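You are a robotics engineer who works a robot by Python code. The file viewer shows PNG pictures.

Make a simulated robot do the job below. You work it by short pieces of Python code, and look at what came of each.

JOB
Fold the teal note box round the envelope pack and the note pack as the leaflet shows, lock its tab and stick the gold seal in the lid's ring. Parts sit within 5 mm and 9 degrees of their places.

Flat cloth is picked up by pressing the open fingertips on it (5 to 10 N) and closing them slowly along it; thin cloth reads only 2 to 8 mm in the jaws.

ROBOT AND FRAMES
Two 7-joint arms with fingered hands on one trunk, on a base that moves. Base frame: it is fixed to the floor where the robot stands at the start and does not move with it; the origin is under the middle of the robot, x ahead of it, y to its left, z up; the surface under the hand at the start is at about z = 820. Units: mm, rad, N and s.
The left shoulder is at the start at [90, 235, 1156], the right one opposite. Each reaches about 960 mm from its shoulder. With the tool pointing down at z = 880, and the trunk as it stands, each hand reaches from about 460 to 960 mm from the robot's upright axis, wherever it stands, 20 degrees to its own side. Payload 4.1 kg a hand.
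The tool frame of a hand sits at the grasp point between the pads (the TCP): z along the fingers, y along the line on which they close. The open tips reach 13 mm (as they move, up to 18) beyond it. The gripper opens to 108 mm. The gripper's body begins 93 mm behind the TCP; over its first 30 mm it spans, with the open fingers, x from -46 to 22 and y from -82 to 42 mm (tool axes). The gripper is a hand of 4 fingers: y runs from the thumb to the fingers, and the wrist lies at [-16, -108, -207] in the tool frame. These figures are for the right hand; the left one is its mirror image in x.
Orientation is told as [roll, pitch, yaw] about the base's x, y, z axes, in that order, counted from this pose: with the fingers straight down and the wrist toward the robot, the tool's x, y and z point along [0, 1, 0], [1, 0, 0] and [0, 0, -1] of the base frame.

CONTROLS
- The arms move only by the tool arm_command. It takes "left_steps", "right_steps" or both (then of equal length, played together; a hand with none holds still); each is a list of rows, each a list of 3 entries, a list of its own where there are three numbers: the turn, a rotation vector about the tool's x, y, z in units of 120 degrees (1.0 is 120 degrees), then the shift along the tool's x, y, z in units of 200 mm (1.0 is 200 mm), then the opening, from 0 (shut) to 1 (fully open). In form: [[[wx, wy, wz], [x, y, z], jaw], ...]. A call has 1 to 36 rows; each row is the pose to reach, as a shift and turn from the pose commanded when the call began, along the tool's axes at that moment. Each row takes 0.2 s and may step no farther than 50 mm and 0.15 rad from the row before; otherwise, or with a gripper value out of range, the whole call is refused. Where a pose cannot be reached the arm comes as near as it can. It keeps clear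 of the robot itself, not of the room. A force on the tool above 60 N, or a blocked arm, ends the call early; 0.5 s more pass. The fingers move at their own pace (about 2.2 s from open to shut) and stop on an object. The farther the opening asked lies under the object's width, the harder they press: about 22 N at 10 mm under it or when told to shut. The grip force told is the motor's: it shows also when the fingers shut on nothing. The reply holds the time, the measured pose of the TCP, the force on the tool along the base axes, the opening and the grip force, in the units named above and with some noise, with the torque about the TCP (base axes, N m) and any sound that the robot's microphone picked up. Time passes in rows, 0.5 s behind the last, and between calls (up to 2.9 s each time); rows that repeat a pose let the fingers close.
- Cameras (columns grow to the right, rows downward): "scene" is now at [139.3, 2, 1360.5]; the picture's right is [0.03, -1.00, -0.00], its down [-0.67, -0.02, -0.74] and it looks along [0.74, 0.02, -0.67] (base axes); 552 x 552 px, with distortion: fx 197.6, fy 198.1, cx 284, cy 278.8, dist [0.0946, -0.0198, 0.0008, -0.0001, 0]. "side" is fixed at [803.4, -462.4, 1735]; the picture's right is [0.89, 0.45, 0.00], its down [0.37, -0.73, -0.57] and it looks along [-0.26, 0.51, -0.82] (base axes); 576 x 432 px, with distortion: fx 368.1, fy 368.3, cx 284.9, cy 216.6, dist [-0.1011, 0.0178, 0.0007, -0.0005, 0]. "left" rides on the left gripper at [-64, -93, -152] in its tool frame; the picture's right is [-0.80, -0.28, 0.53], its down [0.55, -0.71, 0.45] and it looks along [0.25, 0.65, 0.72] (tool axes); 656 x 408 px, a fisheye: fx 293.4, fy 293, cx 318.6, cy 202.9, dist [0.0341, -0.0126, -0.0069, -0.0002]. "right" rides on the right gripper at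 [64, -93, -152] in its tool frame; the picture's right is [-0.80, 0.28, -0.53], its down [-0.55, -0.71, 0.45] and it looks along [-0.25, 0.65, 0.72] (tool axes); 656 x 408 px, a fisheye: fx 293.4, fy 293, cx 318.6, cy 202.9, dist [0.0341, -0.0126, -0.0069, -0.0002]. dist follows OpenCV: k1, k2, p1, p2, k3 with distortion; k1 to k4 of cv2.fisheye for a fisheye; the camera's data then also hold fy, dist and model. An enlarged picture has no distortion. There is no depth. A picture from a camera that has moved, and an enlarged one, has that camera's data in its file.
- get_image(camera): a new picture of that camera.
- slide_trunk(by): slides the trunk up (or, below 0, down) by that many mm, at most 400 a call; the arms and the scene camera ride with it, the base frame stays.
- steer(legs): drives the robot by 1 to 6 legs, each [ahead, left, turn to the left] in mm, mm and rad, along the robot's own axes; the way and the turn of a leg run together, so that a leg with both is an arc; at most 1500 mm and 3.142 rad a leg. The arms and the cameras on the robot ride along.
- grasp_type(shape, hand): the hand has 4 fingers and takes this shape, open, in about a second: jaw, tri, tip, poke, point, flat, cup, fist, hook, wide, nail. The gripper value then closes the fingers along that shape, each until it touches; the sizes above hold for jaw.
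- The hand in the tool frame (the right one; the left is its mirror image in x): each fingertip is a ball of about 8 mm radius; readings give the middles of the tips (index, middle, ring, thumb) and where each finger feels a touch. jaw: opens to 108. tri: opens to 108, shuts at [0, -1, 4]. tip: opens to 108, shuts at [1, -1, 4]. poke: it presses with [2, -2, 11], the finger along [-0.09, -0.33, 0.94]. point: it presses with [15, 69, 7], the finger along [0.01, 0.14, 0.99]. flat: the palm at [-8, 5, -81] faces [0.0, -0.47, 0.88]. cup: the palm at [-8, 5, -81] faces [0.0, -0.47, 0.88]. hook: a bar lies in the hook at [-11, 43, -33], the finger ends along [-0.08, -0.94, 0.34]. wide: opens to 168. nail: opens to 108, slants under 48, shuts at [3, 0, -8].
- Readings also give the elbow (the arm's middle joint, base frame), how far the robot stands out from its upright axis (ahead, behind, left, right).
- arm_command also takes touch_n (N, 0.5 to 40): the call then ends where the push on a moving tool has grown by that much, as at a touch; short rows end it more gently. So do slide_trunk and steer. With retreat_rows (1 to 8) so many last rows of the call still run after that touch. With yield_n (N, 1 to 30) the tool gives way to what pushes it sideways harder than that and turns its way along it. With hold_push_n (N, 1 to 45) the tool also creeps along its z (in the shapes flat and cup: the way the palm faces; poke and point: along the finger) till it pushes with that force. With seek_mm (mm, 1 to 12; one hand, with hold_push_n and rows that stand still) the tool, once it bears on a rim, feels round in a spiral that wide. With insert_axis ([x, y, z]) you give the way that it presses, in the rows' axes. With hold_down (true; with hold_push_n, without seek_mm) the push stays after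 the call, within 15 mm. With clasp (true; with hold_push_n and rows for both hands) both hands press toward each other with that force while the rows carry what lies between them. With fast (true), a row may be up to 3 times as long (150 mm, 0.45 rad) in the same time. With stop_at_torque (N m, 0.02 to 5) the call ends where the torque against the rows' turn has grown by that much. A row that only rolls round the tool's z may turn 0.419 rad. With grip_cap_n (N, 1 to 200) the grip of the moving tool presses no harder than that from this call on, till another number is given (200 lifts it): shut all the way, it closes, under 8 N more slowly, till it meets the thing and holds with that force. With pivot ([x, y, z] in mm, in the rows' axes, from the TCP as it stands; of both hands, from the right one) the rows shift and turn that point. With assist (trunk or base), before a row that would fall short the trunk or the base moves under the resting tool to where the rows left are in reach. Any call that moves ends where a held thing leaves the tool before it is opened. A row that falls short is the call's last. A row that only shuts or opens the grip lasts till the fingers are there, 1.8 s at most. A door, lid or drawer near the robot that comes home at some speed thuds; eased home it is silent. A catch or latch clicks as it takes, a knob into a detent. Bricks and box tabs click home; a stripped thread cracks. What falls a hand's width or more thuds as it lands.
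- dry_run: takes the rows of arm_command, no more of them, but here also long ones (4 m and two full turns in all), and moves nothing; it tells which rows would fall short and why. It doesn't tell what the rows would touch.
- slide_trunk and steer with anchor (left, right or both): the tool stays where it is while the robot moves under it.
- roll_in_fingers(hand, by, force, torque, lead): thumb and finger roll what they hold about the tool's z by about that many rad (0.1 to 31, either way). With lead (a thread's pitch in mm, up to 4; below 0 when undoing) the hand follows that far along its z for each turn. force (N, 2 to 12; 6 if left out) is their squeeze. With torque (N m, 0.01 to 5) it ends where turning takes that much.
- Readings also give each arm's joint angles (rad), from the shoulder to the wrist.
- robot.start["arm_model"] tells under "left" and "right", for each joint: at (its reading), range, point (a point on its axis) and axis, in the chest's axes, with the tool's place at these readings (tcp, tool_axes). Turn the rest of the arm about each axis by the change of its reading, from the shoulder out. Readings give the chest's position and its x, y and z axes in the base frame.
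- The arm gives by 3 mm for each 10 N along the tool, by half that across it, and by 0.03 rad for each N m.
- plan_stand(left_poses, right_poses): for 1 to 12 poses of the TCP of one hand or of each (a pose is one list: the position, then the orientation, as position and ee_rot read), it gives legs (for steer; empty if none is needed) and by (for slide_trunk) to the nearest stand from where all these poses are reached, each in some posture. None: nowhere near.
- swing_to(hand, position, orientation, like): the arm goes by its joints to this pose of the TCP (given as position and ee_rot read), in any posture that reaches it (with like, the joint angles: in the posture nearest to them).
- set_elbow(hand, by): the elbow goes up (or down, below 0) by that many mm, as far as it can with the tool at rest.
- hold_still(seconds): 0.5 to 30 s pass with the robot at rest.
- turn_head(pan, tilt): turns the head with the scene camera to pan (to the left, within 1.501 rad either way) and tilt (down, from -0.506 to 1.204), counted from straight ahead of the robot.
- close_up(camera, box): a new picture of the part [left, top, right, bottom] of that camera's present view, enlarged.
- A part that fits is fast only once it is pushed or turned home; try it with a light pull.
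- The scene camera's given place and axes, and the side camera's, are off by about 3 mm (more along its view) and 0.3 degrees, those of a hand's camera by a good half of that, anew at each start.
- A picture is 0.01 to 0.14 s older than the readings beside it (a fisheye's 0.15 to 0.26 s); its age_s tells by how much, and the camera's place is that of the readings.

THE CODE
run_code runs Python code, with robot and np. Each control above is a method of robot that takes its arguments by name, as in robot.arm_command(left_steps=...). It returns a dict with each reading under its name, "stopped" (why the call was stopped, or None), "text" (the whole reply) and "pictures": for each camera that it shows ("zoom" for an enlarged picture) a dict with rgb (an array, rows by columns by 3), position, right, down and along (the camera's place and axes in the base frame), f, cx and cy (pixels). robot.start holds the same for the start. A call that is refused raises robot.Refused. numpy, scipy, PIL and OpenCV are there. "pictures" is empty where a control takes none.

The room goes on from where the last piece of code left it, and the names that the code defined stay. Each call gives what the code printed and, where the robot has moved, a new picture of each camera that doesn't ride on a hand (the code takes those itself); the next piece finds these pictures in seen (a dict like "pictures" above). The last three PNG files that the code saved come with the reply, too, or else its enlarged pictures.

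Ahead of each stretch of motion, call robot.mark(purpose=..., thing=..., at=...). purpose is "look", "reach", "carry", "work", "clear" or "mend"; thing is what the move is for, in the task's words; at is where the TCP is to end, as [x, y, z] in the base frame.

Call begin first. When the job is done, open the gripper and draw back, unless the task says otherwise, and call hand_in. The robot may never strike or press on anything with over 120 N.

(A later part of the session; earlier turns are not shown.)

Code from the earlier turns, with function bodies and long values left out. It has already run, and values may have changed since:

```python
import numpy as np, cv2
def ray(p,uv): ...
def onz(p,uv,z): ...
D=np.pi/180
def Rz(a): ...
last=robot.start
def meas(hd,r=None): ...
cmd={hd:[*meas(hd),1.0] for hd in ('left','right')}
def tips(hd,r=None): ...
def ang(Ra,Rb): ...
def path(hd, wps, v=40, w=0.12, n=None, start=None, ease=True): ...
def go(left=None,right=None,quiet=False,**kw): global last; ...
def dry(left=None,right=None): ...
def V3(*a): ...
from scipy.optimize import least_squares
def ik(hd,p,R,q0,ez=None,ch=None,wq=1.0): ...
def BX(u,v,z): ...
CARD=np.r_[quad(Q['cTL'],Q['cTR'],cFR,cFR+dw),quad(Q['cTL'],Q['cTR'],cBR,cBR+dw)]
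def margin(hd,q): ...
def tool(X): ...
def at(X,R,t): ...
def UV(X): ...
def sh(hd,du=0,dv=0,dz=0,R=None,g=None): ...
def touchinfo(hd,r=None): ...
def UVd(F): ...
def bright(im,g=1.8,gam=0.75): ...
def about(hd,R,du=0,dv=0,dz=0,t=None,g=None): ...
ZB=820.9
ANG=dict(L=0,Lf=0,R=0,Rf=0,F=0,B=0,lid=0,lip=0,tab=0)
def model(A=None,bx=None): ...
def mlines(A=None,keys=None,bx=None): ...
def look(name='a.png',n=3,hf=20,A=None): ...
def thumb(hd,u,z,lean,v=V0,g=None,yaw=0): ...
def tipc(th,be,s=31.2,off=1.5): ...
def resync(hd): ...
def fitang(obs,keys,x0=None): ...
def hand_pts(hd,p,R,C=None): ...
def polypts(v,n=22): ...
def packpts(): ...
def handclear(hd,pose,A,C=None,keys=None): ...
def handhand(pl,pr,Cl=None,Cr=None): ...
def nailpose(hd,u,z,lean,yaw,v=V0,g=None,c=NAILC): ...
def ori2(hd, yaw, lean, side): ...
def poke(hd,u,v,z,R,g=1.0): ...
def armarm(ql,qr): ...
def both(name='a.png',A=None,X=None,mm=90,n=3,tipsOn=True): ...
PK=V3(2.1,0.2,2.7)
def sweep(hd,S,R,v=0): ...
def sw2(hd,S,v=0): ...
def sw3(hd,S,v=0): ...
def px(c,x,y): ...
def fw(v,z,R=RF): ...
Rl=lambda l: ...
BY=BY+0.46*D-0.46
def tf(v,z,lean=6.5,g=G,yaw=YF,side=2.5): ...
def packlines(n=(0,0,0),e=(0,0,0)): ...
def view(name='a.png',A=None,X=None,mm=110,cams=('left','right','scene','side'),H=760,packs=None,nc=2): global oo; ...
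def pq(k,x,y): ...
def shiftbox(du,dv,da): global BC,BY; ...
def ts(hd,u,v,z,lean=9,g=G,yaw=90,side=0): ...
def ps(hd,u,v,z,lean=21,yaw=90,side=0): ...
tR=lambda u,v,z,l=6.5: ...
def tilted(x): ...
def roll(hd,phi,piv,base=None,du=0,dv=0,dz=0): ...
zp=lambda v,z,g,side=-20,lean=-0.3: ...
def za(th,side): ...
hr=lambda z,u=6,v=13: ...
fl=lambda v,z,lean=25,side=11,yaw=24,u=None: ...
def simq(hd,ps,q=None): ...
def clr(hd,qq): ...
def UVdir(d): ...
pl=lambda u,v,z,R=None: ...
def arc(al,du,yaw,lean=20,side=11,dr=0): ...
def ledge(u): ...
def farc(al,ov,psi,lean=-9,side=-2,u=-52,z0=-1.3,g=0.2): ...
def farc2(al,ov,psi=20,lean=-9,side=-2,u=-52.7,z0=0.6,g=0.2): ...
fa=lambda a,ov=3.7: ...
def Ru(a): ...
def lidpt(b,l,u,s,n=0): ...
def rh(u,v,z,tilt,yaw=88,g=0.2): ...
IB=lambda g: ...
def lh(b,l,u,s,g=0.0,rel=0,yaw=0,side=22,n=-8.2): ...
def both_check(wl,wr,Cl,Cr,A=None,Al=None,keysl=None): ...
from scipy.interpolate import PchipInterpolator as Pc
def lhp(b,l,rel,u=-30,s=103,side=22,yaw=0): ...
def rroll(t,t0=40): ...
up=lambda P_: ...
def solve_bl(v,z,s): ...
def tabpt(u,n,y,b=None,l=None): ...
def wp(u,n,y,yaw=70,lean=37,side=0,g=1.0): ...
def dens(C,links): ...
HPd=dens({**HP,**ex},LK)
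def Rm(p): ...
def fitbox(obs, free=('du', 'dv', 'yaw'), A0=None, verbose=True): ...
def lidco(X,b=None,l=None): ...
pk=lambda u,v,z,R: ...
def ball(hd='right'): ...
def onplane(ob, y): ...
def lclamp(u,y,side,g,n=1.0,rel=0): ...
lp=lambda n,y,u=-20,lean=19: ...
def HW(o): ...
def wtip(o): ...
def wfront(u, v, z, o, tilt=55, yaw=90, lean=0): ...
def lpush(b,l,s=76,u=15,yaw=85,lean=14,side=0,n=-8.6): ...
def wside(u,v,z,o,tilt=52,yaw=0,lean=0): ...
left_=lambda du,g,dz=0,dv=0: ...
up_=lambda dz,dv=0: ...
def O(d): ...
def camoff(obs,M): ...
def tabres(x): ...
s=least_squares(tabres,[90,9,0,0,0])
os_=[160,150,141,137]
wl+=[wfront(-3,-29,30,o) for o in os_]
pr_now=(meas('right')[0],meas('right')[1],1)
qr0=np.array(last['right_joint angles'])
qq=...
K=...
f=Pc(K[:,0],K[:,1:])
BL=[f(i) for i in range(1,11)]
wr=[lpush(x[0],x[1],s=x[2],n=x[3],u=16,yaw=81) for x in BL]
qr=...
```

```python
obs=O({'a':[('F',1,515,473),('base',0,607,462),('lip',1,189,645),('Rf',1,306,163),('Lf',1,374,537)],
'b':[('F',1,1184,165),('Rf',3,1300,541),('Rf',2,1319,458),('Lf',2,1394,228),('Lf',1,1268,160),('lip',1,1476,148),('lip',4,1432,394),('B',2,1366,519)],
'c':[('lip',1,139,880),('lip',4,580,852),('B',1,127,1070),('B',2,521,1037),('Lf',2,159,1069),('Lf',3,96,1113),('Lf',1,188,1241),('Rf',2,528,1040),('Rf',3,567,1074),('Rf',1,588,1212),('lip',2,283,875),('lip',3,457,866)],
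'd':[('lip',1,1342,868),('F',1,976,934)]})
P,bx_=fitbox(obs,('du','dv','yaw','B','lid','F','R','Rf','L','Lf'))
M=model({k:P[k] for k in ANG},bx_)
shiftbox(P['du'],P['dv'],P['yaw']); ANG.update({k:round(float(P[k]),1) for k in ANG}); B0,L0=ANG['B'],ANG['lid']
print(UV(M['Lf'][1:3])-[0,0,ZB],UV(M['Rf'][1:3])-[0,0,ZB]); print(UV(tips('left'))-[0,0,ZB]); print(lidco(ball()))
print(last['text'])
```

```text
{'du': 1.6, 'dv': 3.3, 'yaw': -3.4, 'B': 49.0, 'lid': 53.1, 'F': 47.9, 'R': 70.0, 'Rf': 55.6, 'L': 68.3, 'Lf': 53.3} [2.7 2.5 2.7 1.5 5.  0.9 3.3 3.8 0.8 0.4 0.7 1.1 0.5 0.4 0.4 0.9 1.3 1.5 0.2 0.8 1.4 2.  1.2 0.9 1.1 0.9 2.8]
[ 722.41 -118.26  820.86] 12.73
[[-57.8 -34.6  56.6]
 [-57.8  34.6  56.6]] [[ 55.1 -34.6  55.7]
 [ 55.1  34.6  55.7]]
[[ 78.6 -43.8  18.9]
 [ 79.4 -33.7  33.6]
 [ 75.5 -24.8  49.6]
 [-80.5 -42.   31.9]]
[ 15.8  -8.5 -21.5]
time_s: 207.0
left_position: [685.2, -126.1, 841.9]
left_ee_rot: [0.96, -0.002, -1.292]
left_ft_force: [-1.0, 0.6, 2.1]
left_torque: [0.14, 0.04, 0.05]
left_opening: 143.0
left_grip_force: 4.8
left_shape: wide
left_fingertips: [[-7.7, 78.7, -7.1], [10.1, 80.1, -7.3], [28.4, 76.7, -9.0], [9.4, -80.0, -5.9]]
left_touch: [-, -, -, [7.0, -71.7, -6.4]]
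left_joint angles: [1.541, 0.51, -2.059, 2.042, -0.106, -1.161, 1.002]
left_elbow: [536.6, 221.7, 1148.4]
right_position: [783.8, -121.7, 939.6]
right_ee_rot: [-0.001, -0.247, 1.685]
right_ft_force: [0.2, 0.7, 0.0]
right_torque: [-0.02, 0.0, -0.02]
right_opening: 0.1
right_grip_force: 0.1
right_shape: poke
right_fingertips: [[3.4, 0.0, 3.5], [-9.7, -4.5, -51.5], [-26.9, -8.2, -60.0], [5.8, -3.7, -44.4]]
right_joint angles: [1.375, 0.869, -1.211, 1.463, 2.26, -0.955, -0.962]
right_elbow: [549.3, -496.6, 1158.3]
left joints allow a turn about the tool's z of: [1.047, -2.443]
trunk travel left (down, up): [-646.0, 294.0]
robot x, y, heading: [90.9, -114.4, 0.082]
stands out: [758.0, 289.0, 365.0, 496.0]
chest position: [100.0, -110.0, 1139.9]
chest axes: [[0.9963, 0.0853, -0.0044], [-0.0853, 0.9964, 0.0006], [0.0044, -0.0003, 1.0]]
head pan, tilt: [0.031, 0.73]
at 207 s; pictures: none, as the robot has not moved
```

```python
wl=path('left',[wfront(-2,-28,26,136)],n=3,ease=False); wl=[(p,R,g) for (p,R,_),g in zip(wl,(0.81,0.80,0.775))]+[wfront(-2,-28,26,136)[:2]+(0.755,)]
K=np.array([[0,49,53.1,90,-8.5],[2,49.5,53.5,88,-8.6],[3,51,54.5,86,-8.6],[5,57,59,81,-8.6],[8,69,66.5,74,-8.6],[10,76,70.7,71,-8.6],[11,77.5,71.7,70.5,-8.6]])
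f=Pc(K[:,0],K[:,1:]); BL=[f(i) for i in range(1,12)]
P0=lpush(49,53.1,s=90,n=-8.5,u=16,yaw=84); dp=cmd['right'][0]-P0[0]; print(dp.round(1),ang(P0[1],cmd['right'][1])/D)
wr=[lpush(x[0],x[1],s=x[2],n=x[3],u=16,yaw=84) for x in BL]; wr=[(p+dp,R,g) for p,R,g in wr]
both_check(wl,wr,HW(134),HPd)
robot.mark(purpose='work',thing='lid of the note box',at=[float(x) for x in wr[-1][0]])
r=go(left=wl,right=wr); print(UV(tips('left'))-[0,0,ZB]); touchinfo('left'); touchinfo('right')
view('a.png',A={'L':82,'R':82,'Lf':80,'Rf':80,'B':72,'lid':77},X=[BX(0,0,860),BX(0,0,860),BX(0,0,865),BX(0,0,865)],mm=[100,100,110,120],packs=None)
```

```text
[ 2.6 -1.3 -1.5] 0.05555900372886897
0 hh 102 (154, 'palm', 'palm') L (124, 37, 287) 0.49 R (289, 179, 55) 0.6 err 0.0 
1 hh 101 (152, 'palm', 'palm') L (122, 36, 286) 0.5 R (289, 178, 56) 0.6 err 0.0 
2 hh 99 (148, 'palm', 'palm') L (120, 34, 284) 0.5 R (288, 176, 60) 0.6 err 0.0 
3 hh 92 (141, 'palm', 'palm') L (120, 34, 284) 0.5 R (287, 173, 67) 0.6 err 0.0 
4 hh 83 (132, 'palm', 'palm') L (120, 34, 284) 0.5 R (285, 169, 75) 0.61 err 0.0 
5 hh 74 (123, 'palm', 'palm') L (120, 34, 284) 0.5 R (284, 165, 84) 0.62 err 0.0 
6 hh 64 (113, 'palm', 'palm') L (120, 34, 284) 0.5 R (282, 160, 92) 0.62 err 0.0 
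7 hh 55 (104, 'palm', 'palm') L (120, 34, 284) 0.5 R (281, 154, 100) 0.63 err 0.0 
8 hh 46 (96, 'palm', 'palm') L (120, 34, 284) 0.5 R (279, 148, 106) 0.64 err 0.0 
9 hh 39 (90, 'palm', 'palm') L (120, 34, 284) 0.5 R (278, 144, 111) 0.65 err 0.0 
10 hh 36 (87, 'palm', 'palm') L (120, 34, 284) 0.5 R (278, 141, 114) 0.65 err 0.0 
t 209.7 stopped: None
left p [690.8, -125.3, 837.7] rpy [ 54.8   0.1 -77.5] F [-0.4, -0.5, 1.2] open 121.3 grip 0.8 elb [538.5, 229.2, 1152.6]
   tips [[-9.4, 67.0, -0.4], [10.1, 69.2, 0.0], [27.1, 64.0, -1.0], [8.0, -66.1, -0.9]] err [-1.9 -2.4 -0.3] 0.3 q [1.536, 0.534, -2.075, 2.014, -0.171, -1.066, 1.009]
right p [724.7, -135.7, 899.5] rpy [ -0.1 -14.2  96.4] F [1.3, 0.3, 0.9] open 0.1 grip 0.1 elb [531.6, -538.9, 1149.3]
   tips [[2.3, 1.2, 2.7], [-9.7, -4.5, -51.5], [-26.9, -8.2, -60.0], [5.8, -3.7, -44.4]] err [-2.5  0.9  0.2] 0.36 q [1.293, 0.979, -1.257, 1.733, 2.18, -0.792, -0.883]
  > left_touch: [[-8.4, 59.8, -3.8], -, -, -]
  > right_touch: [[4.7, 4.2, 12.3], -, -, -]
  > left joints allow a turn about the tool's z of: [1.222, -2.618]
  > right joints allow a turn about the tool's z of: [0.349, -2.618]
[[ 66.9 -38.4   9.3]
 [ 69.1 -26.8  25. ]
 [ 64.  -17.8  39.5]
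 [-66.2 -28.3  23.9]]
left tips uv [[66.9, -38.4, 830.2], [-66.2, -28.3, 844.8]] touch [[-8.4, 59.8, -3.8], None, None, None] F(u,v,z) [ 0.4 -0.5  1.2]
right tips uv [[15.4, -3.7, 897.2], [31.2, -9.0, 941.6]] touch [[4.7, 4.2, 12.3], None, None, None] F(u,v,z) [-0.01  1.33  0.9 ]
at 210 s; pictures: scene, side, a.png
```

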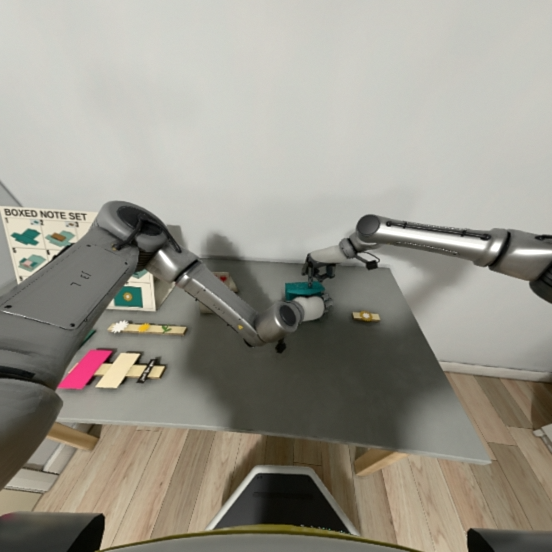

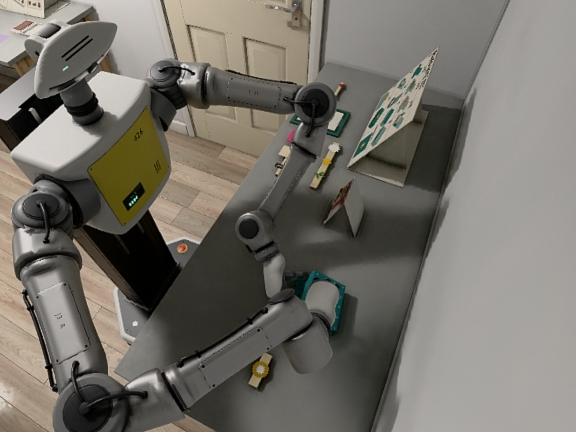

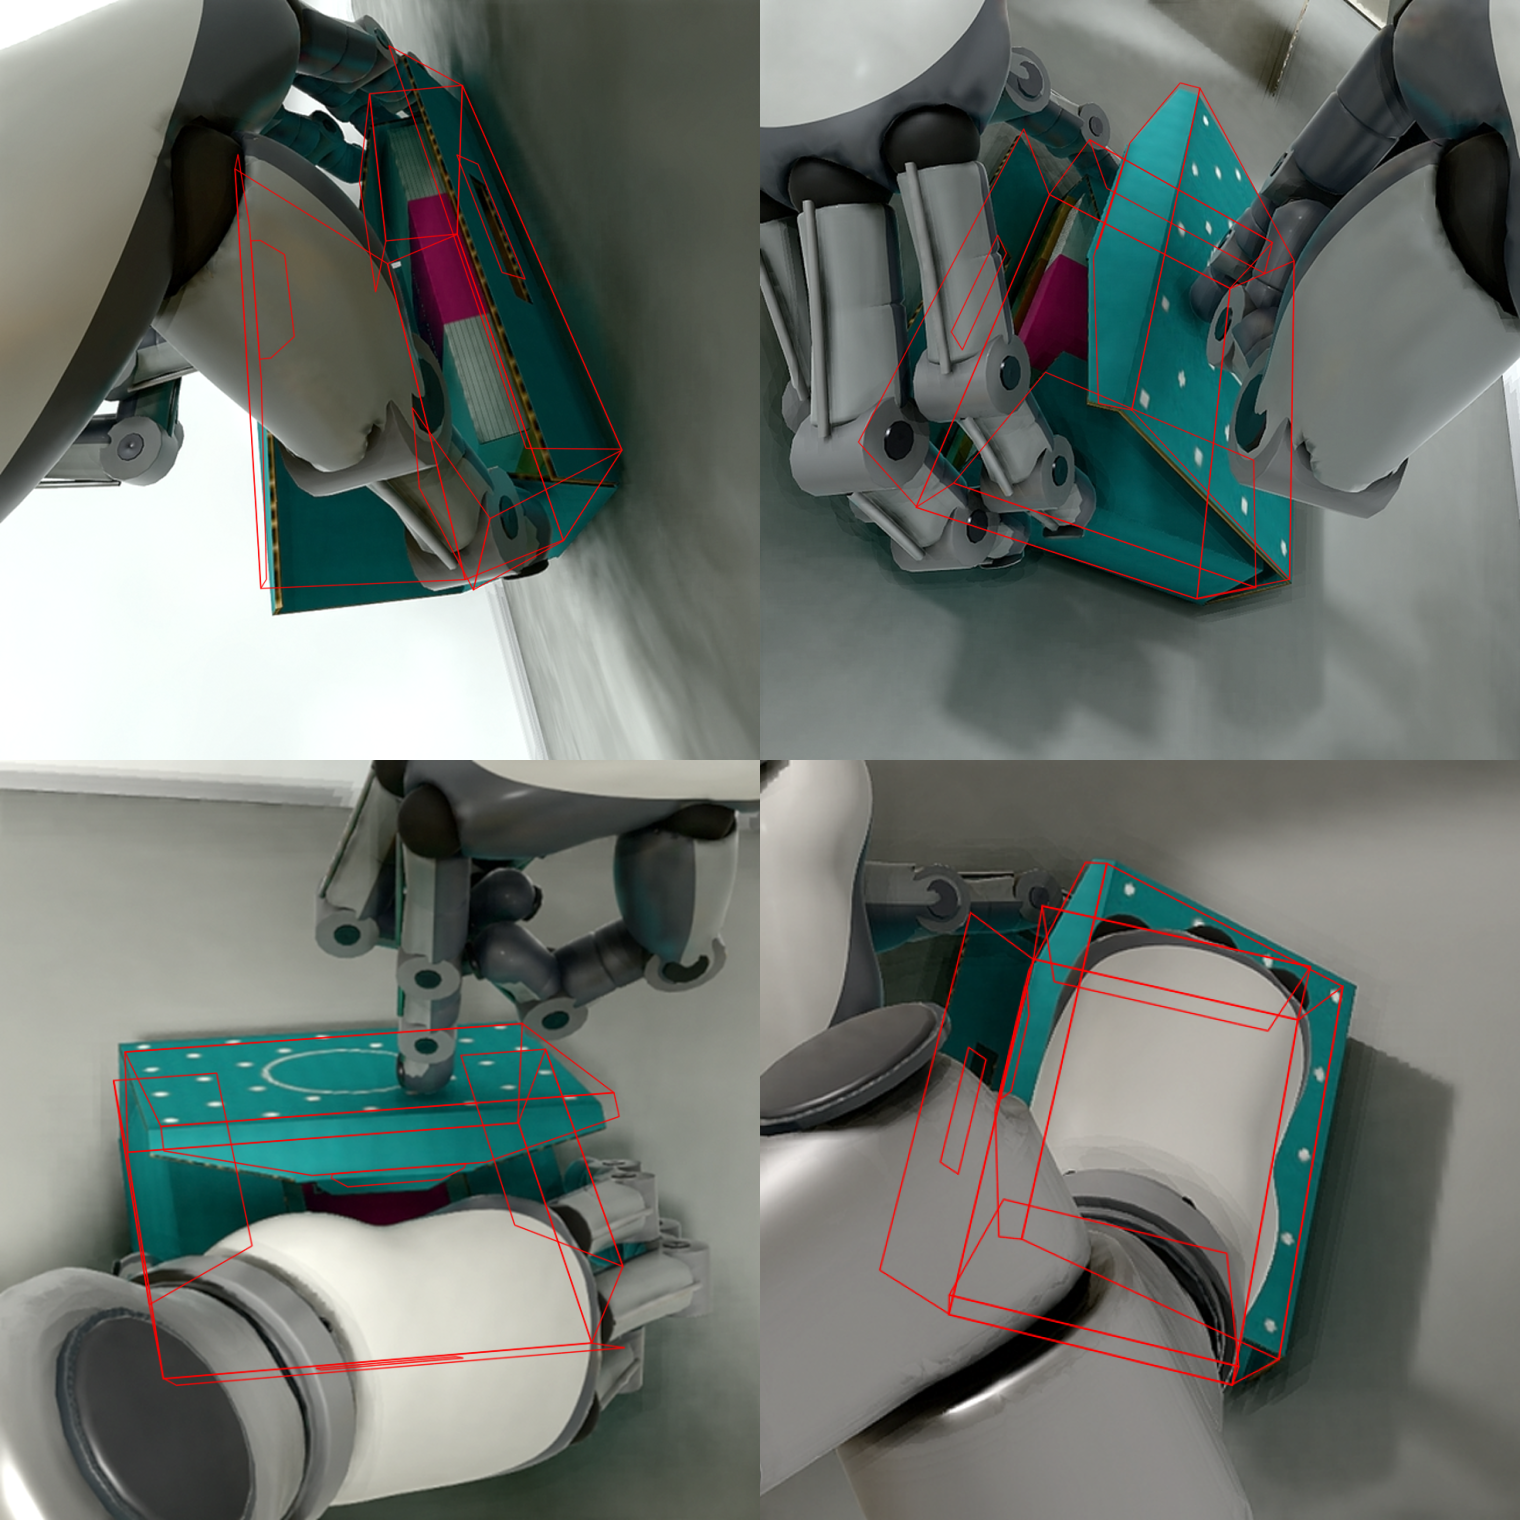

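```python
obs=O({'a':[('F',1,555,483),('base',0,618,488),('lip',1,276,614),('F',2,410,55)],
'b':[('lip',4,1088,404),('lip',5,1118,409),('B',2,1291,584),('lip',1,1180,88),('lip',0,1199,89),('base',2,1203,603),('lip',3,1090,262),('lip',2,1115,168)],
'c':[('B',1,119,1045),('B',2,522,1024),('lip',1,150,1152),('lip',0,147,1130),('lip',4,605,1122),('lip',5,600,1100),('lip',2,307,1181),('lip',3,465,1170)],
'd':[('lip',1,1095,859),('lip',0,1115,860),('B',1,1357,985),('B',2,1287,1353),('base',2,1240,1380)]})
ANG.update(L=93,R=93,Lf=72,Rf=72)
P,bx_=fitbox(obs,('du','dv','yaw','B','lid','lip','F'),{'B':72,'lid':77})
M=model({k:P[k] for k in ANG},bx_)
shiftbox(P['du'],P['dv'],P['yaw']); ANG.update({k:round(float(P[k]),1) for k in ANG}); B0,L0=ANG['B'],ANG['lid']; camoff(obs,M)
print('right ball',lidco(ball())+[0,0,111.7],UV(ball())-[0,0,ZB])
OW=161.
def wpose(u,v,z,o,yaw,tilt,lean=0):
    R=ori2('left',yaw,lean,tilt); return (at(BX(u,v,ZB+z),R,V3(8.5,0,wtip(o)[1])),R,min(1,o/OW))
for o,vv in ((161,-5),(85,3)):
    P_=wpose(-44,vv,21,o,11,53,1.5); H=hand_pts('left',P_[0],P_[1],HW(o))
    print(o,{k:(UV(H[k][0])[0]-[0,0,ZB]).round().tolist() for k in ('i1','m1','r1','t1','t0.72','r0.53','cam','palm')})
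```

```text
{'du': -2.3, 'dv': 5.1, 'yaw': -1.5, 'B': 76.4, 'lid': 74.9, 'lip': 61.0, 'F': 38.6} [2.2 2.8 4.1 2.4 1.8 2.3 2.3 0.8 1.2 1.8 0.4 7.1 1.3 1.7 0.4 0.7 1.6 0.8 3.1 1.4 0.4 0.2 0.5 1.7 1.3]
[ 726.84 -114.87  820.86] 11.24
a 4 seen minus model [-2.4 -0.3  0.9]
b 8 seen minus model [ 2.1 -0.8 -0.4]
c 8 seen minus model [ 0.3  0.4 -0.3]
d 5 seen minus model [-0.4  0.1 -0. ]
right ball [19.  -7.7 74.1] [[19.  -8.2 76. ]]
161 {'i1': [-19.0, 80.0, 36.0], 'm1': [-30.0, 82.0, 21.0], 'r1': [-44.0, 85.0, 9.0], 't1': [-60.0, -92.0, 22.0], 't0.72': [-76.0, -84.0, 36.0], 'r0.53': [-79.0, 66.0, 30.0], 'cam': [-128.0, -87.0, 162.0], 'palm': [-135.0, -5.0, 82.0]}
85 {'i1': [-25.0, 51.0, 36.0], 'm1': [-36.0, 53.0, 21.0], 'r1': [-50.0, 56.0, 9.0], 't1': [-53.0, -47.0, 23.0], 't0.72': [-74.0, -49.0, 38.0], 'r0.53': [-87.0, 57.0, 33.0], 'cam': [-142.0, -77.0, 173.0], 'palm': [-149.0, 5.0, 92.0]}
at 210 s; pictures: none, as the robot has not moved
```

```python
ANG.update(F=50,lip=52,L=82,R=82,Lf=80,Rf=80)
c_=cmd['left']; Rz_=c_[1][:,2]
w0=[(c_[0],c_[1],0.88),(c_[0]-Rz_*2,c_[1],1.0)]
wps=[wpose(0,-52,43,161,89,-54),wpose(-12,-98,78,150,84,-42),wpose(-80,-128,92,125,63,-10),wpose(-128,-80,82,135,36,25),wpose(-108,-18,60,161,16,47),wpose(-70,-5,38,161,11,53,1.5),wpose(-42,-5,22.5,161,11,53,1.5)]
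wl=w0+path('left',wps,v=34,w=0.146,start=w0[-1]); print(len(wl))
pr_now=(meas('right')[0],meas('right')[1],1)
qq=np.array(last['left_joint angles']); qr0=np.array(last['right_joint angles'])
for P_ in wl:
    qq,e,J=ik('left',P_[0],P_[1],qq); o=P_[2]*OW; H=hand_pts('left',P_[0],P_[1],HW(o))
    print(round(o),'hh',round(handhand(P_,pr_now,HW(o),HPd)),armarm(qq,qr0)[0],clr('left',qq),round(float(margin('left',qq)),2),'handcard',round(min(np.linalg.norm(CARD-c,axis=1).min()-r_ for c,r_ in H.values())),handclear('left',P_,{},HW(o)))
dry(left=wl)
```

```text
25
142 hh 35 84 (121, 34, 284) 0.49 handcard 162 i0.67 0.1 | pack i1 16.8 | low 5.9
161 hh 39 84 (122, 35, 286) 0.49 handcard 153 i0.67 8.7 | pack t1 28.0 | low 10.9
161 hh 39 84 (124, 39, 288) 0.49 handcard 153 i0.67 11.0 | pack i1 29.4 | low 13.6
161 hh 40 85 (130, 49, 295) 0.46 handcard 152 i0.81 14.8 | pack m1 33.6 | low 21.5
158 hh 40 86 (145, 70, 306) 0.4 handcard 154 r1 19.0 | pack m1 40.6 | low 34.0
154 hh 45 95 (167, 99, 322) 0.31 handcard 160 r1 28.1 | pack m1 56.6 | low 50.3
148 hh 52 103 (187, 120, 333) 0.24 handcard 168 r1 39.3 | pack m1 69.9 | low 62.5
143 hh 54 110 (202, 134, 338) 0.19 handcard 172 r1 42.8 | pack m1 77.3 | low 71.4
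138 hh 58 117 (215, 145, 340) 0.14 handcard 172 r1 43.2 | pack m1 82.7 | low 77.9
132 hh 57 124 (213, 153, 338) 0.11 handcard 170 r1 42.8 | pack r1 83.5 | low 81.7
127 hh 59 129 (197, 158, 332) 0.1 handcard 167 r1 38.4 | pack r1 79.1 | low 82.7
126 hh 62 133 (178, 158, 323) 0.1 handcard 163 r1 31.9 | pack r1 73.1 | low 84.1
128 hh 66 141 (154, 157, 313) 0.11 handcard 152 r1 23.7 | pack r1 66.4 | low 83.5
130 hh 71 149 (128, 153, 300) 0.14 handcard 126 r1 13.8 | pack r1 61.5 | low 81.5
132 hh 69 158 (103, 148, 287) 0.17 handcard 100 m1 10.1 | pack m1 57.4 | low 79.8
134 hh 68 165 (81, 141, 273) 0.21 handcard 77 i1 8.7 | pack m1 56.9 | low 75.6
137 hh 63 172 (63, 133, 261) 0.25 handcard 57 i1 7.8 | pack m1 55.8 | low 70.0
144 hh 59 176 (46, 122, 248) 0.3 handcard 39 i1 17.5 | pack m1 53.8 | low 65.1
151 hh 64 179 (31, 107, 233) 0.36 handcard 22 i1 26.1 | pack m1 48.4 | low 57.0
158 hh 78 183 (20, 90, 219) 0.43 handcard 14 m1 28.8 | pack m1 45.7 | low 46.2
161 hh 86 179 (15, 72, 210) 0.49 handcard 23 m1 23.7 | pack m1 43.5 | low 33.2
161 hh 84 166 (26, 53, 206) 0.55 handcard 44 m0.81 20.2 | pack m1 39.0 | low 19.8
161 hh 78 155 (26, 45, 202) 0.58 handcard 59 m0.67 15.0 | pack m0.81 34.0 | low 11.2
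161 hh 73 148 (27, 39, 200) 0.6 handcard 68 m0.53 8.9 | pack m0.53 28.1 | low 5.8
161 hh 72 145 (27, 37, 200) 0.61 handcard 72 m0.53 6.9 | pack m0.53 25.8 | low 4.0
every row is in reach
left fingertips at the last pose, as now bent (base frame): [[779.0, -95.0, 851.0], [781.0, -83.0, 835.0], [776.0, -73.0, 822.0], [646.0, -87.0, 835.0]]
at 210 s; pictures: scene, side
```

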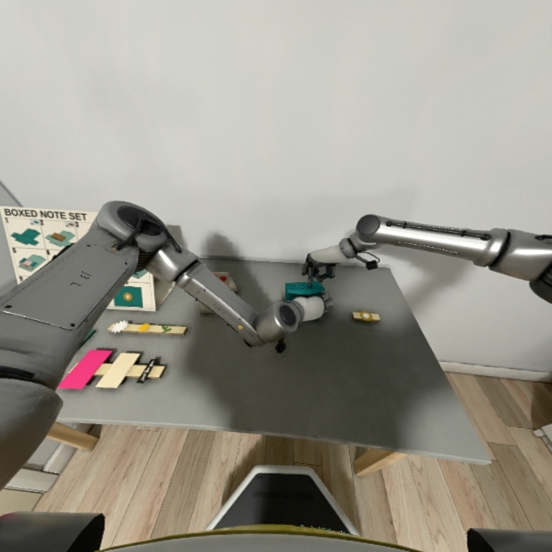

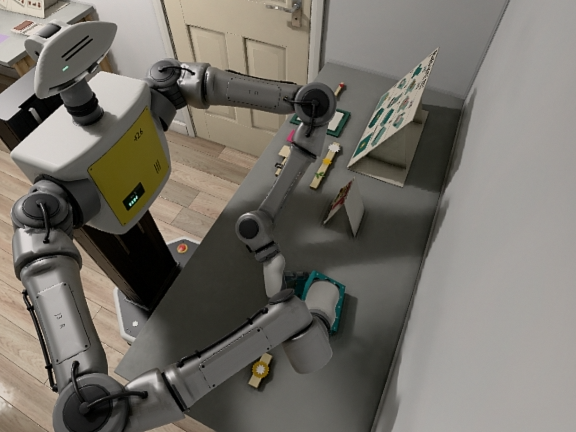

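```python
def evalpath(wl,C=None,A=None,verbose=False,hd='left'):
    qq=np.array(last[hd+'_joint angles']); out=[]
    Mx=model(A or {}); Pn=np.concatenate([polypts(v) for k,v in Mx.items() if k!='slot'])
    for P_ in wl:
        qq,e,J=ik(hd,P_[0],P_[1],qq); Cc=C or HW(P_[2]*OW); H=hand_pts(hd,P_[0],P_[1],Cc)
        out.append((handhand(P_,pr_now,Cc,HPd) if hd=='left' else 0,*clr(hd,qq),margin(hd,qq)*100,min(np.linalg.norm(CARD-c,axis=1).min()-r_ for c,r_ in H.values()),min(np.linalg.norm(Pn-c,axis=1).min()-r_ for c,r_ in H.values())))
    out=np.array(out)
    print(len(wl),'hh,card,low,wall,margin,handcard,box',out[2:].min(0).round(),'end',out[-1].round())
    if verbose: print(out.round().astype(int))
for mid in ([wpose(-78,-135,92,120,63,-10),wpose(-128,-98,80,120,33,20),wpose(-112,-40,62,150,10,41),wpose(-72,-7,40,161,6,50,1.5)],
            [wpose(-78,-135,92,120,63,-10),wpose(-130,-100,76,120,30,18),wpose(-116,-38,56,150,5,38),wpose(-74,-7,36,161,5,49,1.5)]):
    wps=[wpose(0,-52,43,161,89,-54),wpose(-12,-100,78,145,84,-42)]+mid+[wpose(-46,-5,23,161,6,52,1.5)]
    wl=w0+path('left',wps,v=34,w=0.146,start=w0[-1]); evalpath(wl,verbose=False)
evalpath(wl,verbose=True)
```

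```text
26 hh,card,low,wall,margin,handcard,box [ 39.  38.  35. 209.   8.  27.   9.] end [ 76.  47.  35. 209.  58.  71.   9.]
26 hh,card,low,wall,margin,handcard,box [ 39.  39.  34. 209.   8.  31.   9.] end [ 76.  49.  34. 209.  59.  71.   9.]
26 hh,card,low,wall,margin,handcard,box [ 39.  39.  34. 209.   8.  31.   9.] end [ 76.  49.  34. 209.  59.  71.   9.]
[[ 35 121  34 284  49 162   0]
 [ 39 122  35 286  49 153   9]
 [ 39 124  39 288  49 153  11]
 [ 40 130  48 294  47 152  14]
 [ 40 143  67 305  40 154  19]
 [ 44 164  95 321  32 160  26]
 [ 53 185 118 335  24 170  40]
 [ 57 201 132 341  19 175  45]
 [ 63 214 144 344  14 177  47]
 [ 63 222 153 345  10 177  49]
 [ 66 209 158 341   8 175  46]
 [ 69 191 160 333   8 172  40]
 [ 73 171 158 326   8 167  34]
 [ 81 148 155 318   8 147  25]
 [ 83 124 150 310   9 124  25]
 [ 86 104 144 301  11 101  22]
 [ 86  88 138 293  14  85  16]
 [ 81  75 129 286  16  71  15]
 [ 78  60 118 275  20  59  20]
 [ 84  48 106 263  26  43  27]
 [ 96  39  91 250  32  31  33]
 [ 94  41  73 229  43  32  24]
 [ 89  43  55 218  51  46  21]
 [ 82  47  43 212  56  59  16]
 [ 77  49  36 210  58  68  11]
 [ 76  49  34 209  59  71   9]]
at 210 s; pictures: none, as the robot has not moved
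```

```python
wps=[wpose(0,-52,43,161,89,-54),wpose(-14,-95,78,145,84,-42),wpose(-82,-127,92,120,63,-10),wpose(-130,-100,76,120,30,18),wpose(-116,-38,56,150,5,38),wpose(-76,-7,38,161,5,49,1.5),wpose(-50,-5,27,161,6,52,1.5)]
wl=w0+path('left',wps,v=34,w=0.146,start=w0[-1]); evalpath(wl)
robot.mark(purpose='reach',thing='front wall and back wall of the note box',at=[float(x) for x in wl[-1][0]])
r=go(left=wl); print(UV(tips('left'))-[0,0,ZB]); print(r['right_ft_force'],r.get('right_touch'))
view('a.png',X=[BX(0,0,855),BX(0,0,860),BX(0,0,860),BX(-20,0,860)],mm=[105,100,115,120],packs=None)
```

```text
25 hh,card,low,wall,margin,handcard,box [ 39.  39.  38. 210.   9.  28.  11.] end [ 77.  49.  38. 210.  58.  67.  12.]
t 215.8 stopped: None
left p [713.1, -83.0, 846.0] rpy [-52.1  -0.7   6.4] F [0.0, 0.7, -0.5] open 167.5 grip 0.0 elb [409.8, 373.4, 981.8]
   tips [[-9.3, 92.0, -18.4], [9.6, 91.0, -18.7], [26.7, 91.6, -22.7], [9.9, -89.7, -15.7]] err [-0.7 -1.8 -1.3] 0.25 q [0.869, 0.799, -1.312, 1.955, 0.099, -0.616, 2.246]
  > right_touch: [[4.0, 8.4, 13.2], -, -, -]
  > left joints allow a turn about the tool's z of: [6.283, -1.745]
[[-34.9  84.9  44.8]
 [-46.8  85.1  30.1]
 [-60.3  87.   19.1]
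 [-60.  -95.1  25.9]]
[0.0, 0.2, -0.1] [[4.0, 8.4, 13.2], None, None, None]
at 216 s; pictures: scene, side, a.png
```

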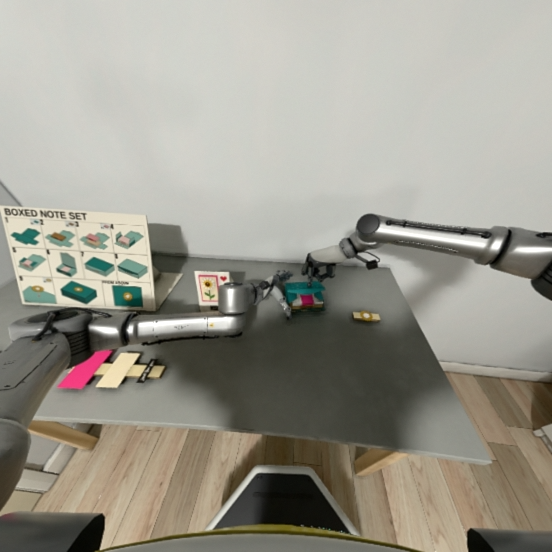

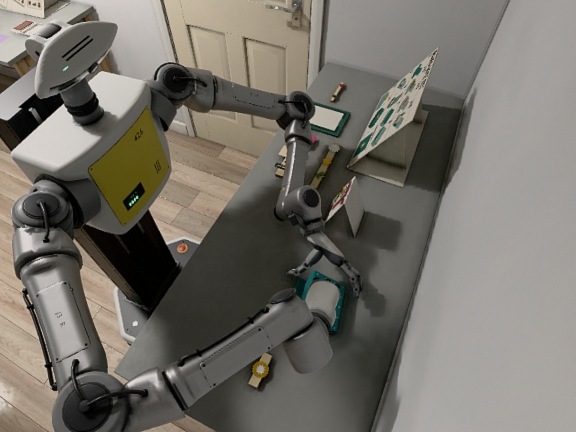

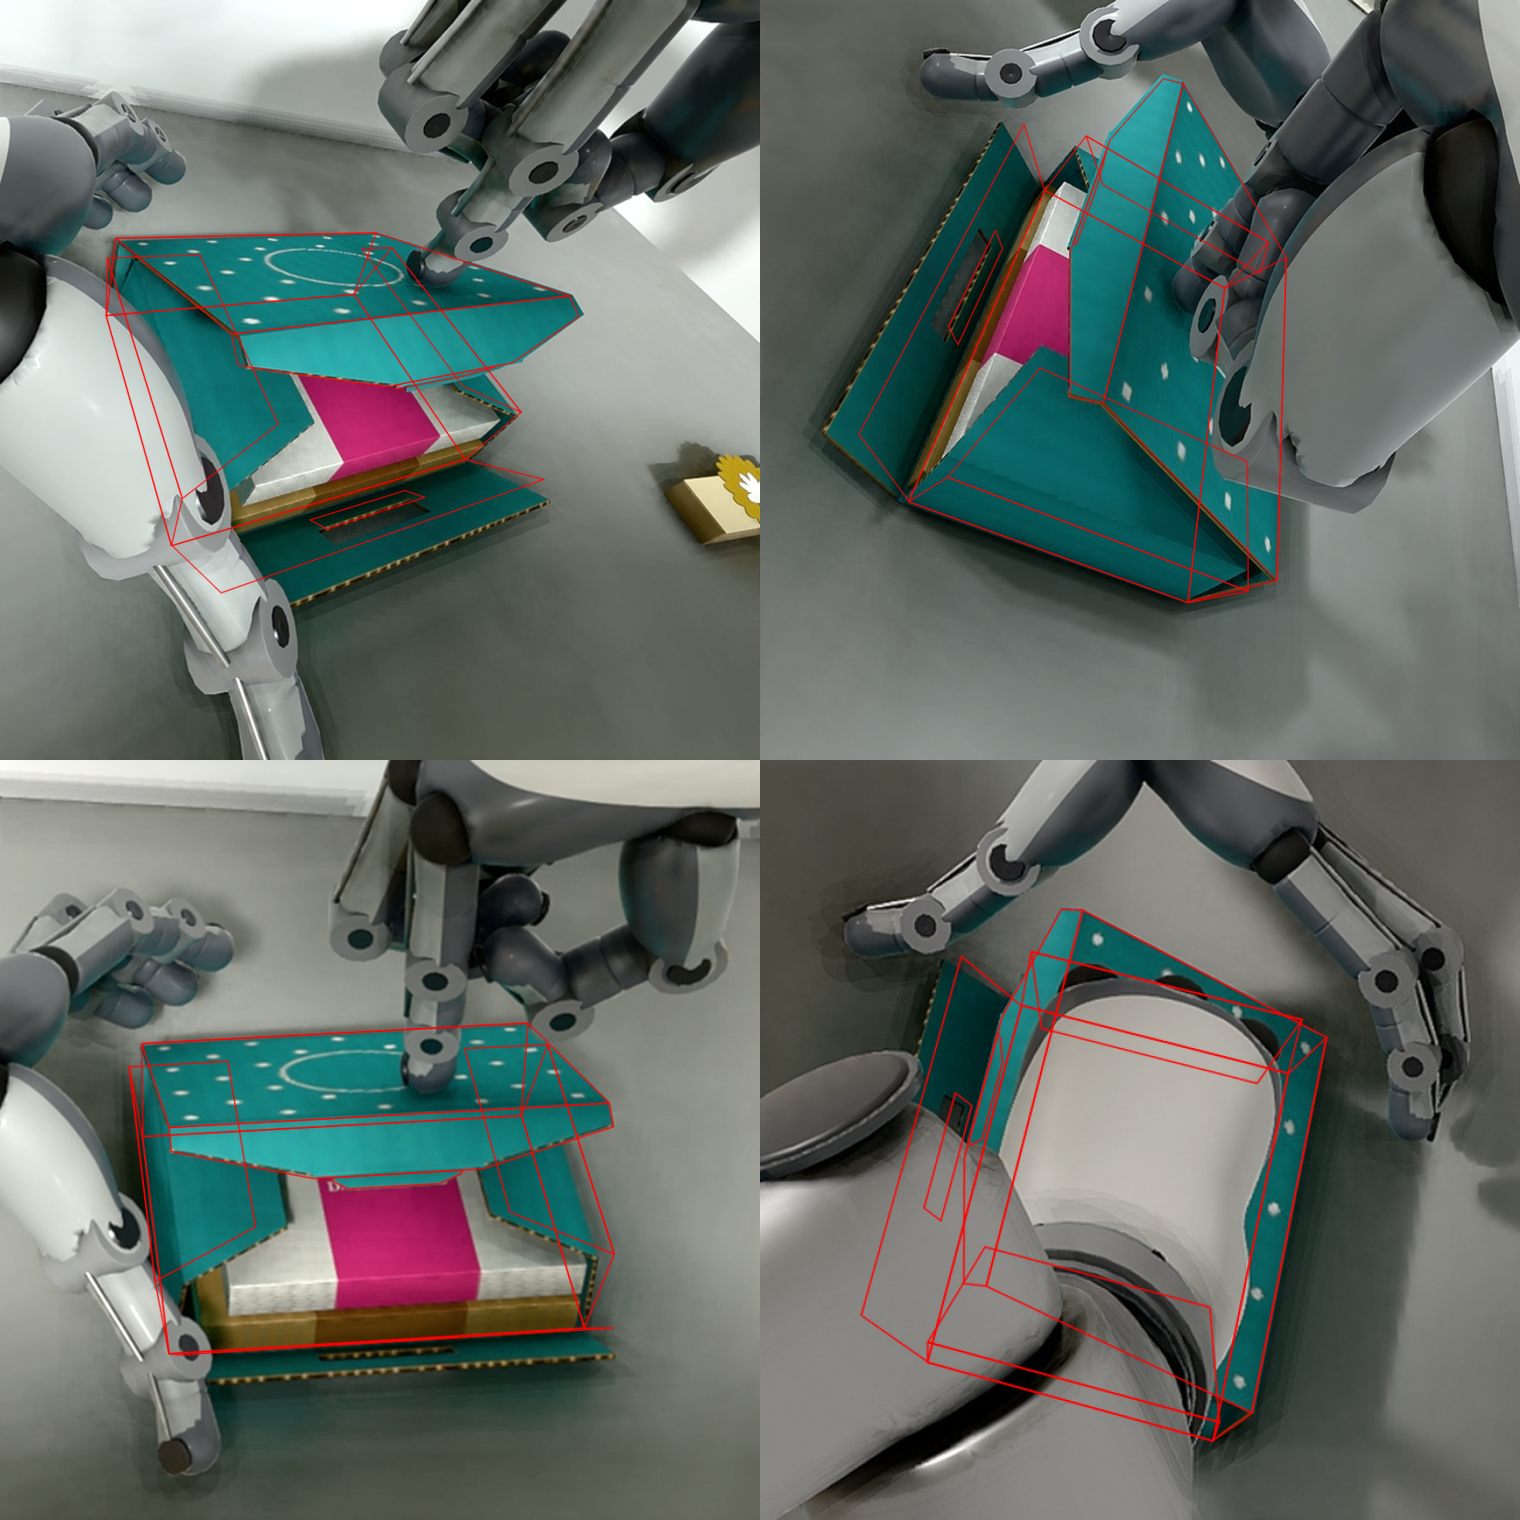

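```python
obs=O({'a':[('B',1,116,238),('B',2,377,234),('lip',0,236,334),('lip',1,240,365),('lip',5,574,296),('lip',4,584,313),('F',2,549,503),('Lf',1,313,421),('Rf',0,514,414),('Lf',0,222,489)],
'b':[('F',1,1002,124),('F',2,824,432),('base',1,908,500),('base',2,1188,603),('B',2,1277,580),('lip',5,1104,403),('lip',4,1070,397),('lip',0,1183,82),('Rf',1,1040,348),('Lf',0,1077,147)],
'c':[('B',1,142,1044),('B',2,527,1024),('lip',1,171,1151),('lip',4,613,1126),('F',2,614,1356),('Lf',1,287,1228),('Rf',1,489,1215),('Rf',0,598,1258),('Lf',0,184,1287),('base',1,587,1327)],
'd':[('F',1,945,961),('B',1,1326,1038),('B',2,1252,1413),('lip',0,1082,910),('base',2,1213,1440)]})
P,bx_=fitbox(obs,('du','dv','yaw','B','lid','lip','F','L','Lf','R','Rf'),{'F':30,'L':92,'R':92})
M=model({k:P[k] for k in ANG},bx_)
shiftbox(P['du'],P['dv'],P['yaw']); ANG.update({k:round(float(P[k]),1) for k in ANG}); B0,L0=ANG['B'],ANG['lid']; camoff(obs,M)
view('a.png',X=[BX(0,-40,840),BX(0,-40,840),BX(-45,-40,840),BX(45,-40,840)],mm=[70,70,28,28],cams=('left','right','scene','scene'),packs=((0,0,0),(0,0,0)))
```

```text
{'du': 0.3, 'dv': -0.9, 'yaw': 0.1, 'B': 75.6, 'lid': 75.4, 'lip': 48.2, 'F': 37.1, 'L': 98.3, 'Lf': 63.8, 'R': 92.0, 'Rf': 71.8} [0.3 0.7 0.7 0.3 1.  1.  0.9 1.6 0.6 1.7 0.4 0.9 0.8 0.9 0.5 0.2 0.3 0.2 0.7 0.9 0.1 0.4 0.4 0.6 0.6 0.4 0.6 0.7 1.9 0.9 1.1 0.7 0.6 0.3 1. ]
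[ 726.06 -115.3   820.86] 11.35
a 10 seen minus model [ 0.5 -0.3  0.4]
b 10 seen minus model [ 0.2 -0.2  0.7]
c 10 seen minus model [-0.3 -0.3  0.1]
d 5 seen minus model [ 0.   0.7 -0.2]
at 216 s; pictures: a.png
```

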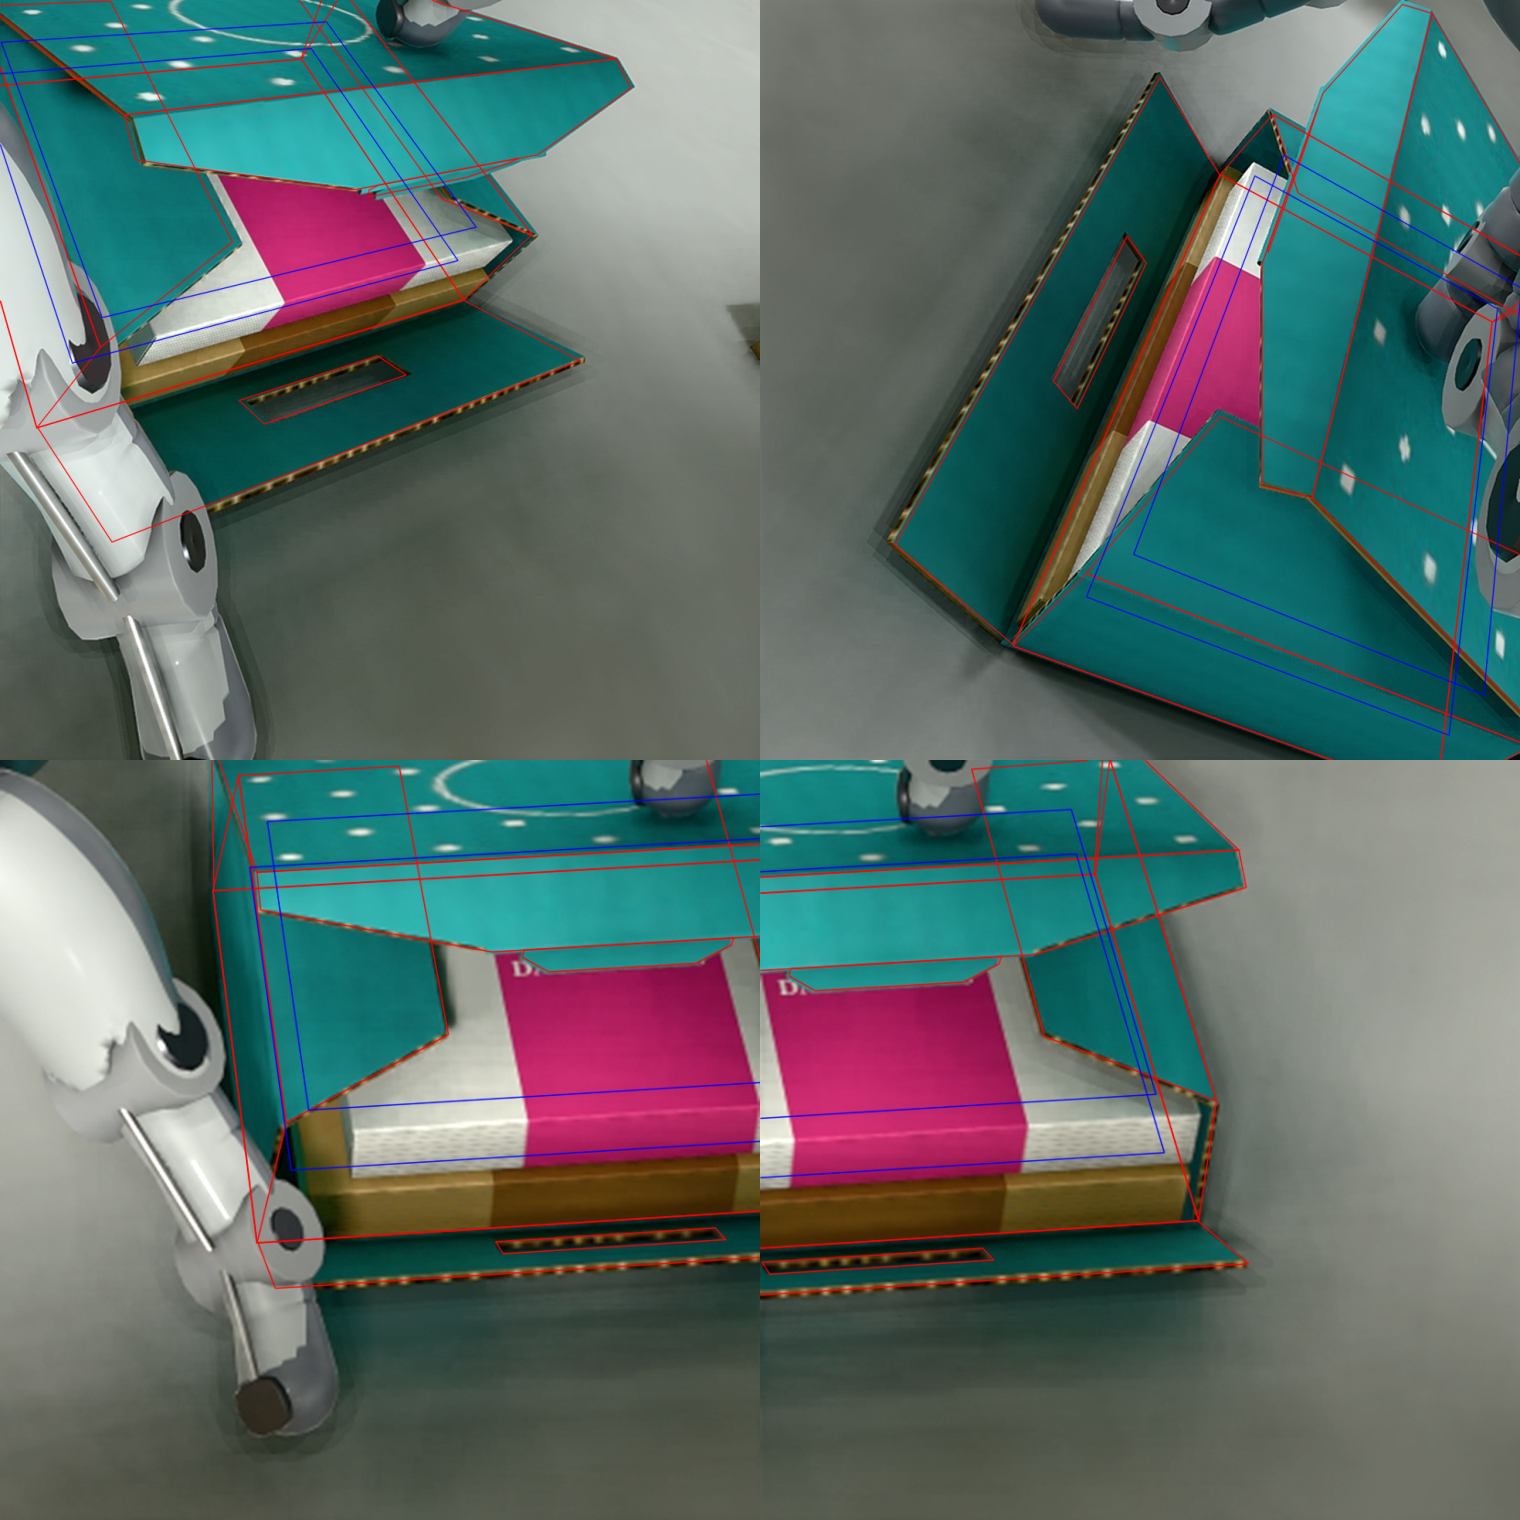

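```python
for nm,z_,L in (('note top',847.3,[('c',354,1129),('d',1196,1112),('a',152,343),('a',510,240),('b',1254,163)]),('env top',833.2,[('c',304,1188),('d',1190,1177),('b',1229,168)]),('band note',847.3,[('c',527,1119),('d',1027,1124)]),('band env',833.2,[('c',494,1183),('d',1007,1187)])):
    print(nm,[UV(onz(*pq(k,x,y),z_))[0][:2].tolist() for k,x,y in L])
```

```text
note top [[-44.9, -42.2], [58.9, -41.8], [-44.6, -44.2], [60.3, -42.4], [-45.0, -43.0]]
env top [[-53.6, -43.2], [59.0, -45.0], [-53.6, -45.5]]
band note [[-13.9, -42.3], [28.2, -42.2]]
band env [[-19.3, -44.8], [25.6, -44.6]]
at 216 s; pictures: none, as the robot has not moved
```

```python
def wring(X,o,yaw,tilt,lean=0):
    R=ori2('left',yaw,lean,tilt); y,z=wtip(o); return (at(X,R,V3(27.5,y-1,z-2.5)),R,min(1,o/OW))
bH,lH=73,70
hold=wring(lidpt(bH,lH,-44,50,-8.9),135,5,42)
c_=cmd['left']
wl=path('left',[wring(BX(-62,74,ZB+52),150,6,48),wring(BX(-52,42,ZB+80),138,5,43),hold],v=20,w=0.1)
print(len(wl))
pr_now=(meas('right')[0],meas('right')[1],1)
for P_ in wl: print(round(handhand(P_,pr_now,HW(P_[2]*OW),HPd)),handclear('left',P_,{},HW(P_[2]*OW)))
evalpath(wl); AH={'B':bH,'lid':lH,'R':90,'Rf':65,'L':94,'Lf':60}
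print('hold',handclear('left',hold,AH,{k:v for k,v in HW(135).items() if k!='r1'}))
RP=ori2('right',45,40,0)
rp=lambda u,v,z,R=None: poke('right',u,v,z,RP if R is None else R)
wr=path('right',[poke('right',19,-2,86,cmd['right'][1]),rp(30,-14,112,ori2('right',72,22,0)),rp(72,-42,92,ori2('right',54,34,0)),rp(72,-38,52),rp(68,-37,43.5)],v=24,w=0.12)
ql=np.array(last['left_joint angles'])
for P_ in wl: ql,e,J=ik('left',P_[0],P_[1],ql)
qq=np.array(last['right_joint angles'])
SEAL=V3(667.3,-320.6,826)
for P_ in wr+[rp(53.5,-37,36),rp(62,-50,45),rp(30,-62,34),rp(3,-57,14),rp(3,-47,13.5)]:
    qq,e,J=ik('right',P_[0],P_[1],qq); H=hand_pts('right',P_[0],P_[1],HPd)
    print(UV(P_[0]+P_[1]@PK)[0]-[0,0,ZB],'hh',round(handhand(hold,P_,HW(135),HPd)),armarm(ql,qq)[0],clr('right',qq),round(float(margin('right',qq)),2),handclear('right',P_,AH,HPd,keys=('lid','lip','tab')).split('|')[0],handclear('right',P_,AH,{k:v for k,v in HPd.items() if k[:3]!='idx' and k!='i1'},keys=('F','R','Rf')))
```

```text
7
75 t1 16.4 | pack m0.81 35.5 | low 15.6
68 r0.9 19.4 | pack r1 38.9 | low 32.2
57 r1 21.4 | pack r1 39.8 | low 47.7
40 r1 28.8 | pack r1 43.4 | low 64.7
23 r1 28.6 | pack r1 46.8 | low 74.0
12 r1 16.8 | pack r1 41.4 | low 69.1
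10 r1 9.4 | pack r1 36.7 | low 64.4
7 hh,card,low,wall,margin,handcard,box [ 10.  60.  92. 214.  31.  62.   9.] end [ 10. 116. 117. 255.  31. 106.   9.]
hold r0.9 6.0 | pack r0.9 43.1 | low 70.7
[19.3 -2.9 81.9] hh 14 111 (279, 147, 112) 0.64 idx -2.9  iDIP 46.5 | pack iDIP 62.2 | low 89.9
[19.8 -3.1 95. ] hh 26 116 (286, 159, 120) 0.65 idx 7.2  iDIP 58.8 | pack iDIP 75.4 | low 103.1
[ 24.9  -8.9 108.2] hh 36 125 (300, 170, 142) 0.66 idx 14.4  iDIP 70.7 | pack iDIP 88.9 | low 116.5
[ 32.4 -16.  111.8] hh 47 134 (312, 171, 166) 0.59 idx 15.1  iDIP 73.6 | pack iDIP 92.6 | low 120.3
[ 48.  -26.8 108.2] hh 64 150 (330, 165, 189) 0.49 idx 12.2  iDIP 71.0 | pack iDIP 89.1 | low 116.5
[ 65.  -37.8 100.9] hh 83 167 (350, 155, 203) 0.41 idx 9.3  iDIP 69.1 | pack iDIP 82.5 | low 106.8
[ 72.  -41.9  90.9] hh 91 174 (358, 140, 214) 0.36 idx 10.7  iDIP 63.3 | pack iDIP 74.3 | low 94.3
[ 72.1 -39.4  67.7] hh 90 173 (357, 107, 220) 0.35 iDIP 10.6  iDIP 42.2 | pack iDIP 52.0 | low 66.2
[ 71.1 -37.7  48.8] hh 88 173 (354, 81, 224) 0.35 mPIP 11.7  iDIP 24.7 | pack iDIP 34.3 | low 44.4
[ 68.  -37.   43.5] hh 85 170 (351, 75, 224) 0.36 mPIP 6.4  iDIP 18.6 | pack iDIP 28.1 | low 39.2
[ 53.5 -37.   36. ] hh 72 157 (337, 68, 227) 0.36 mPIP -8.6  iDIP 5.6 | pack iDIP 16.9 | low 31.7
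[ 62. -50.  45.] hh 86 167 (348, 77, 238) 0.32 mPIP 7.2  iDIP 19.8 | pack iDIP 30.6 | low 40.7
[ 30. -62.  34.] hh 71 143 (321, 67, 256) 0.29 rPIP 5.9  tIP 18.1 | pack iDIP 27.9 | low 29.7
[  3. -57.  14.] hh 58 121 (292, 47, 257) 0.32 rPIPrMCP0.25 4.4  tIP 2.4 | pack iDIP 14.8 | low 9.7
[  3.  -47.   13.5] hh 50 118 (289, 46, 247) 0.35 rPIPrMCP0.5 -2.9  tIP -6.1 | pack iDIP 4.8 | low 9.2
at 216 s; pictures: none, as the robot has not moved
```

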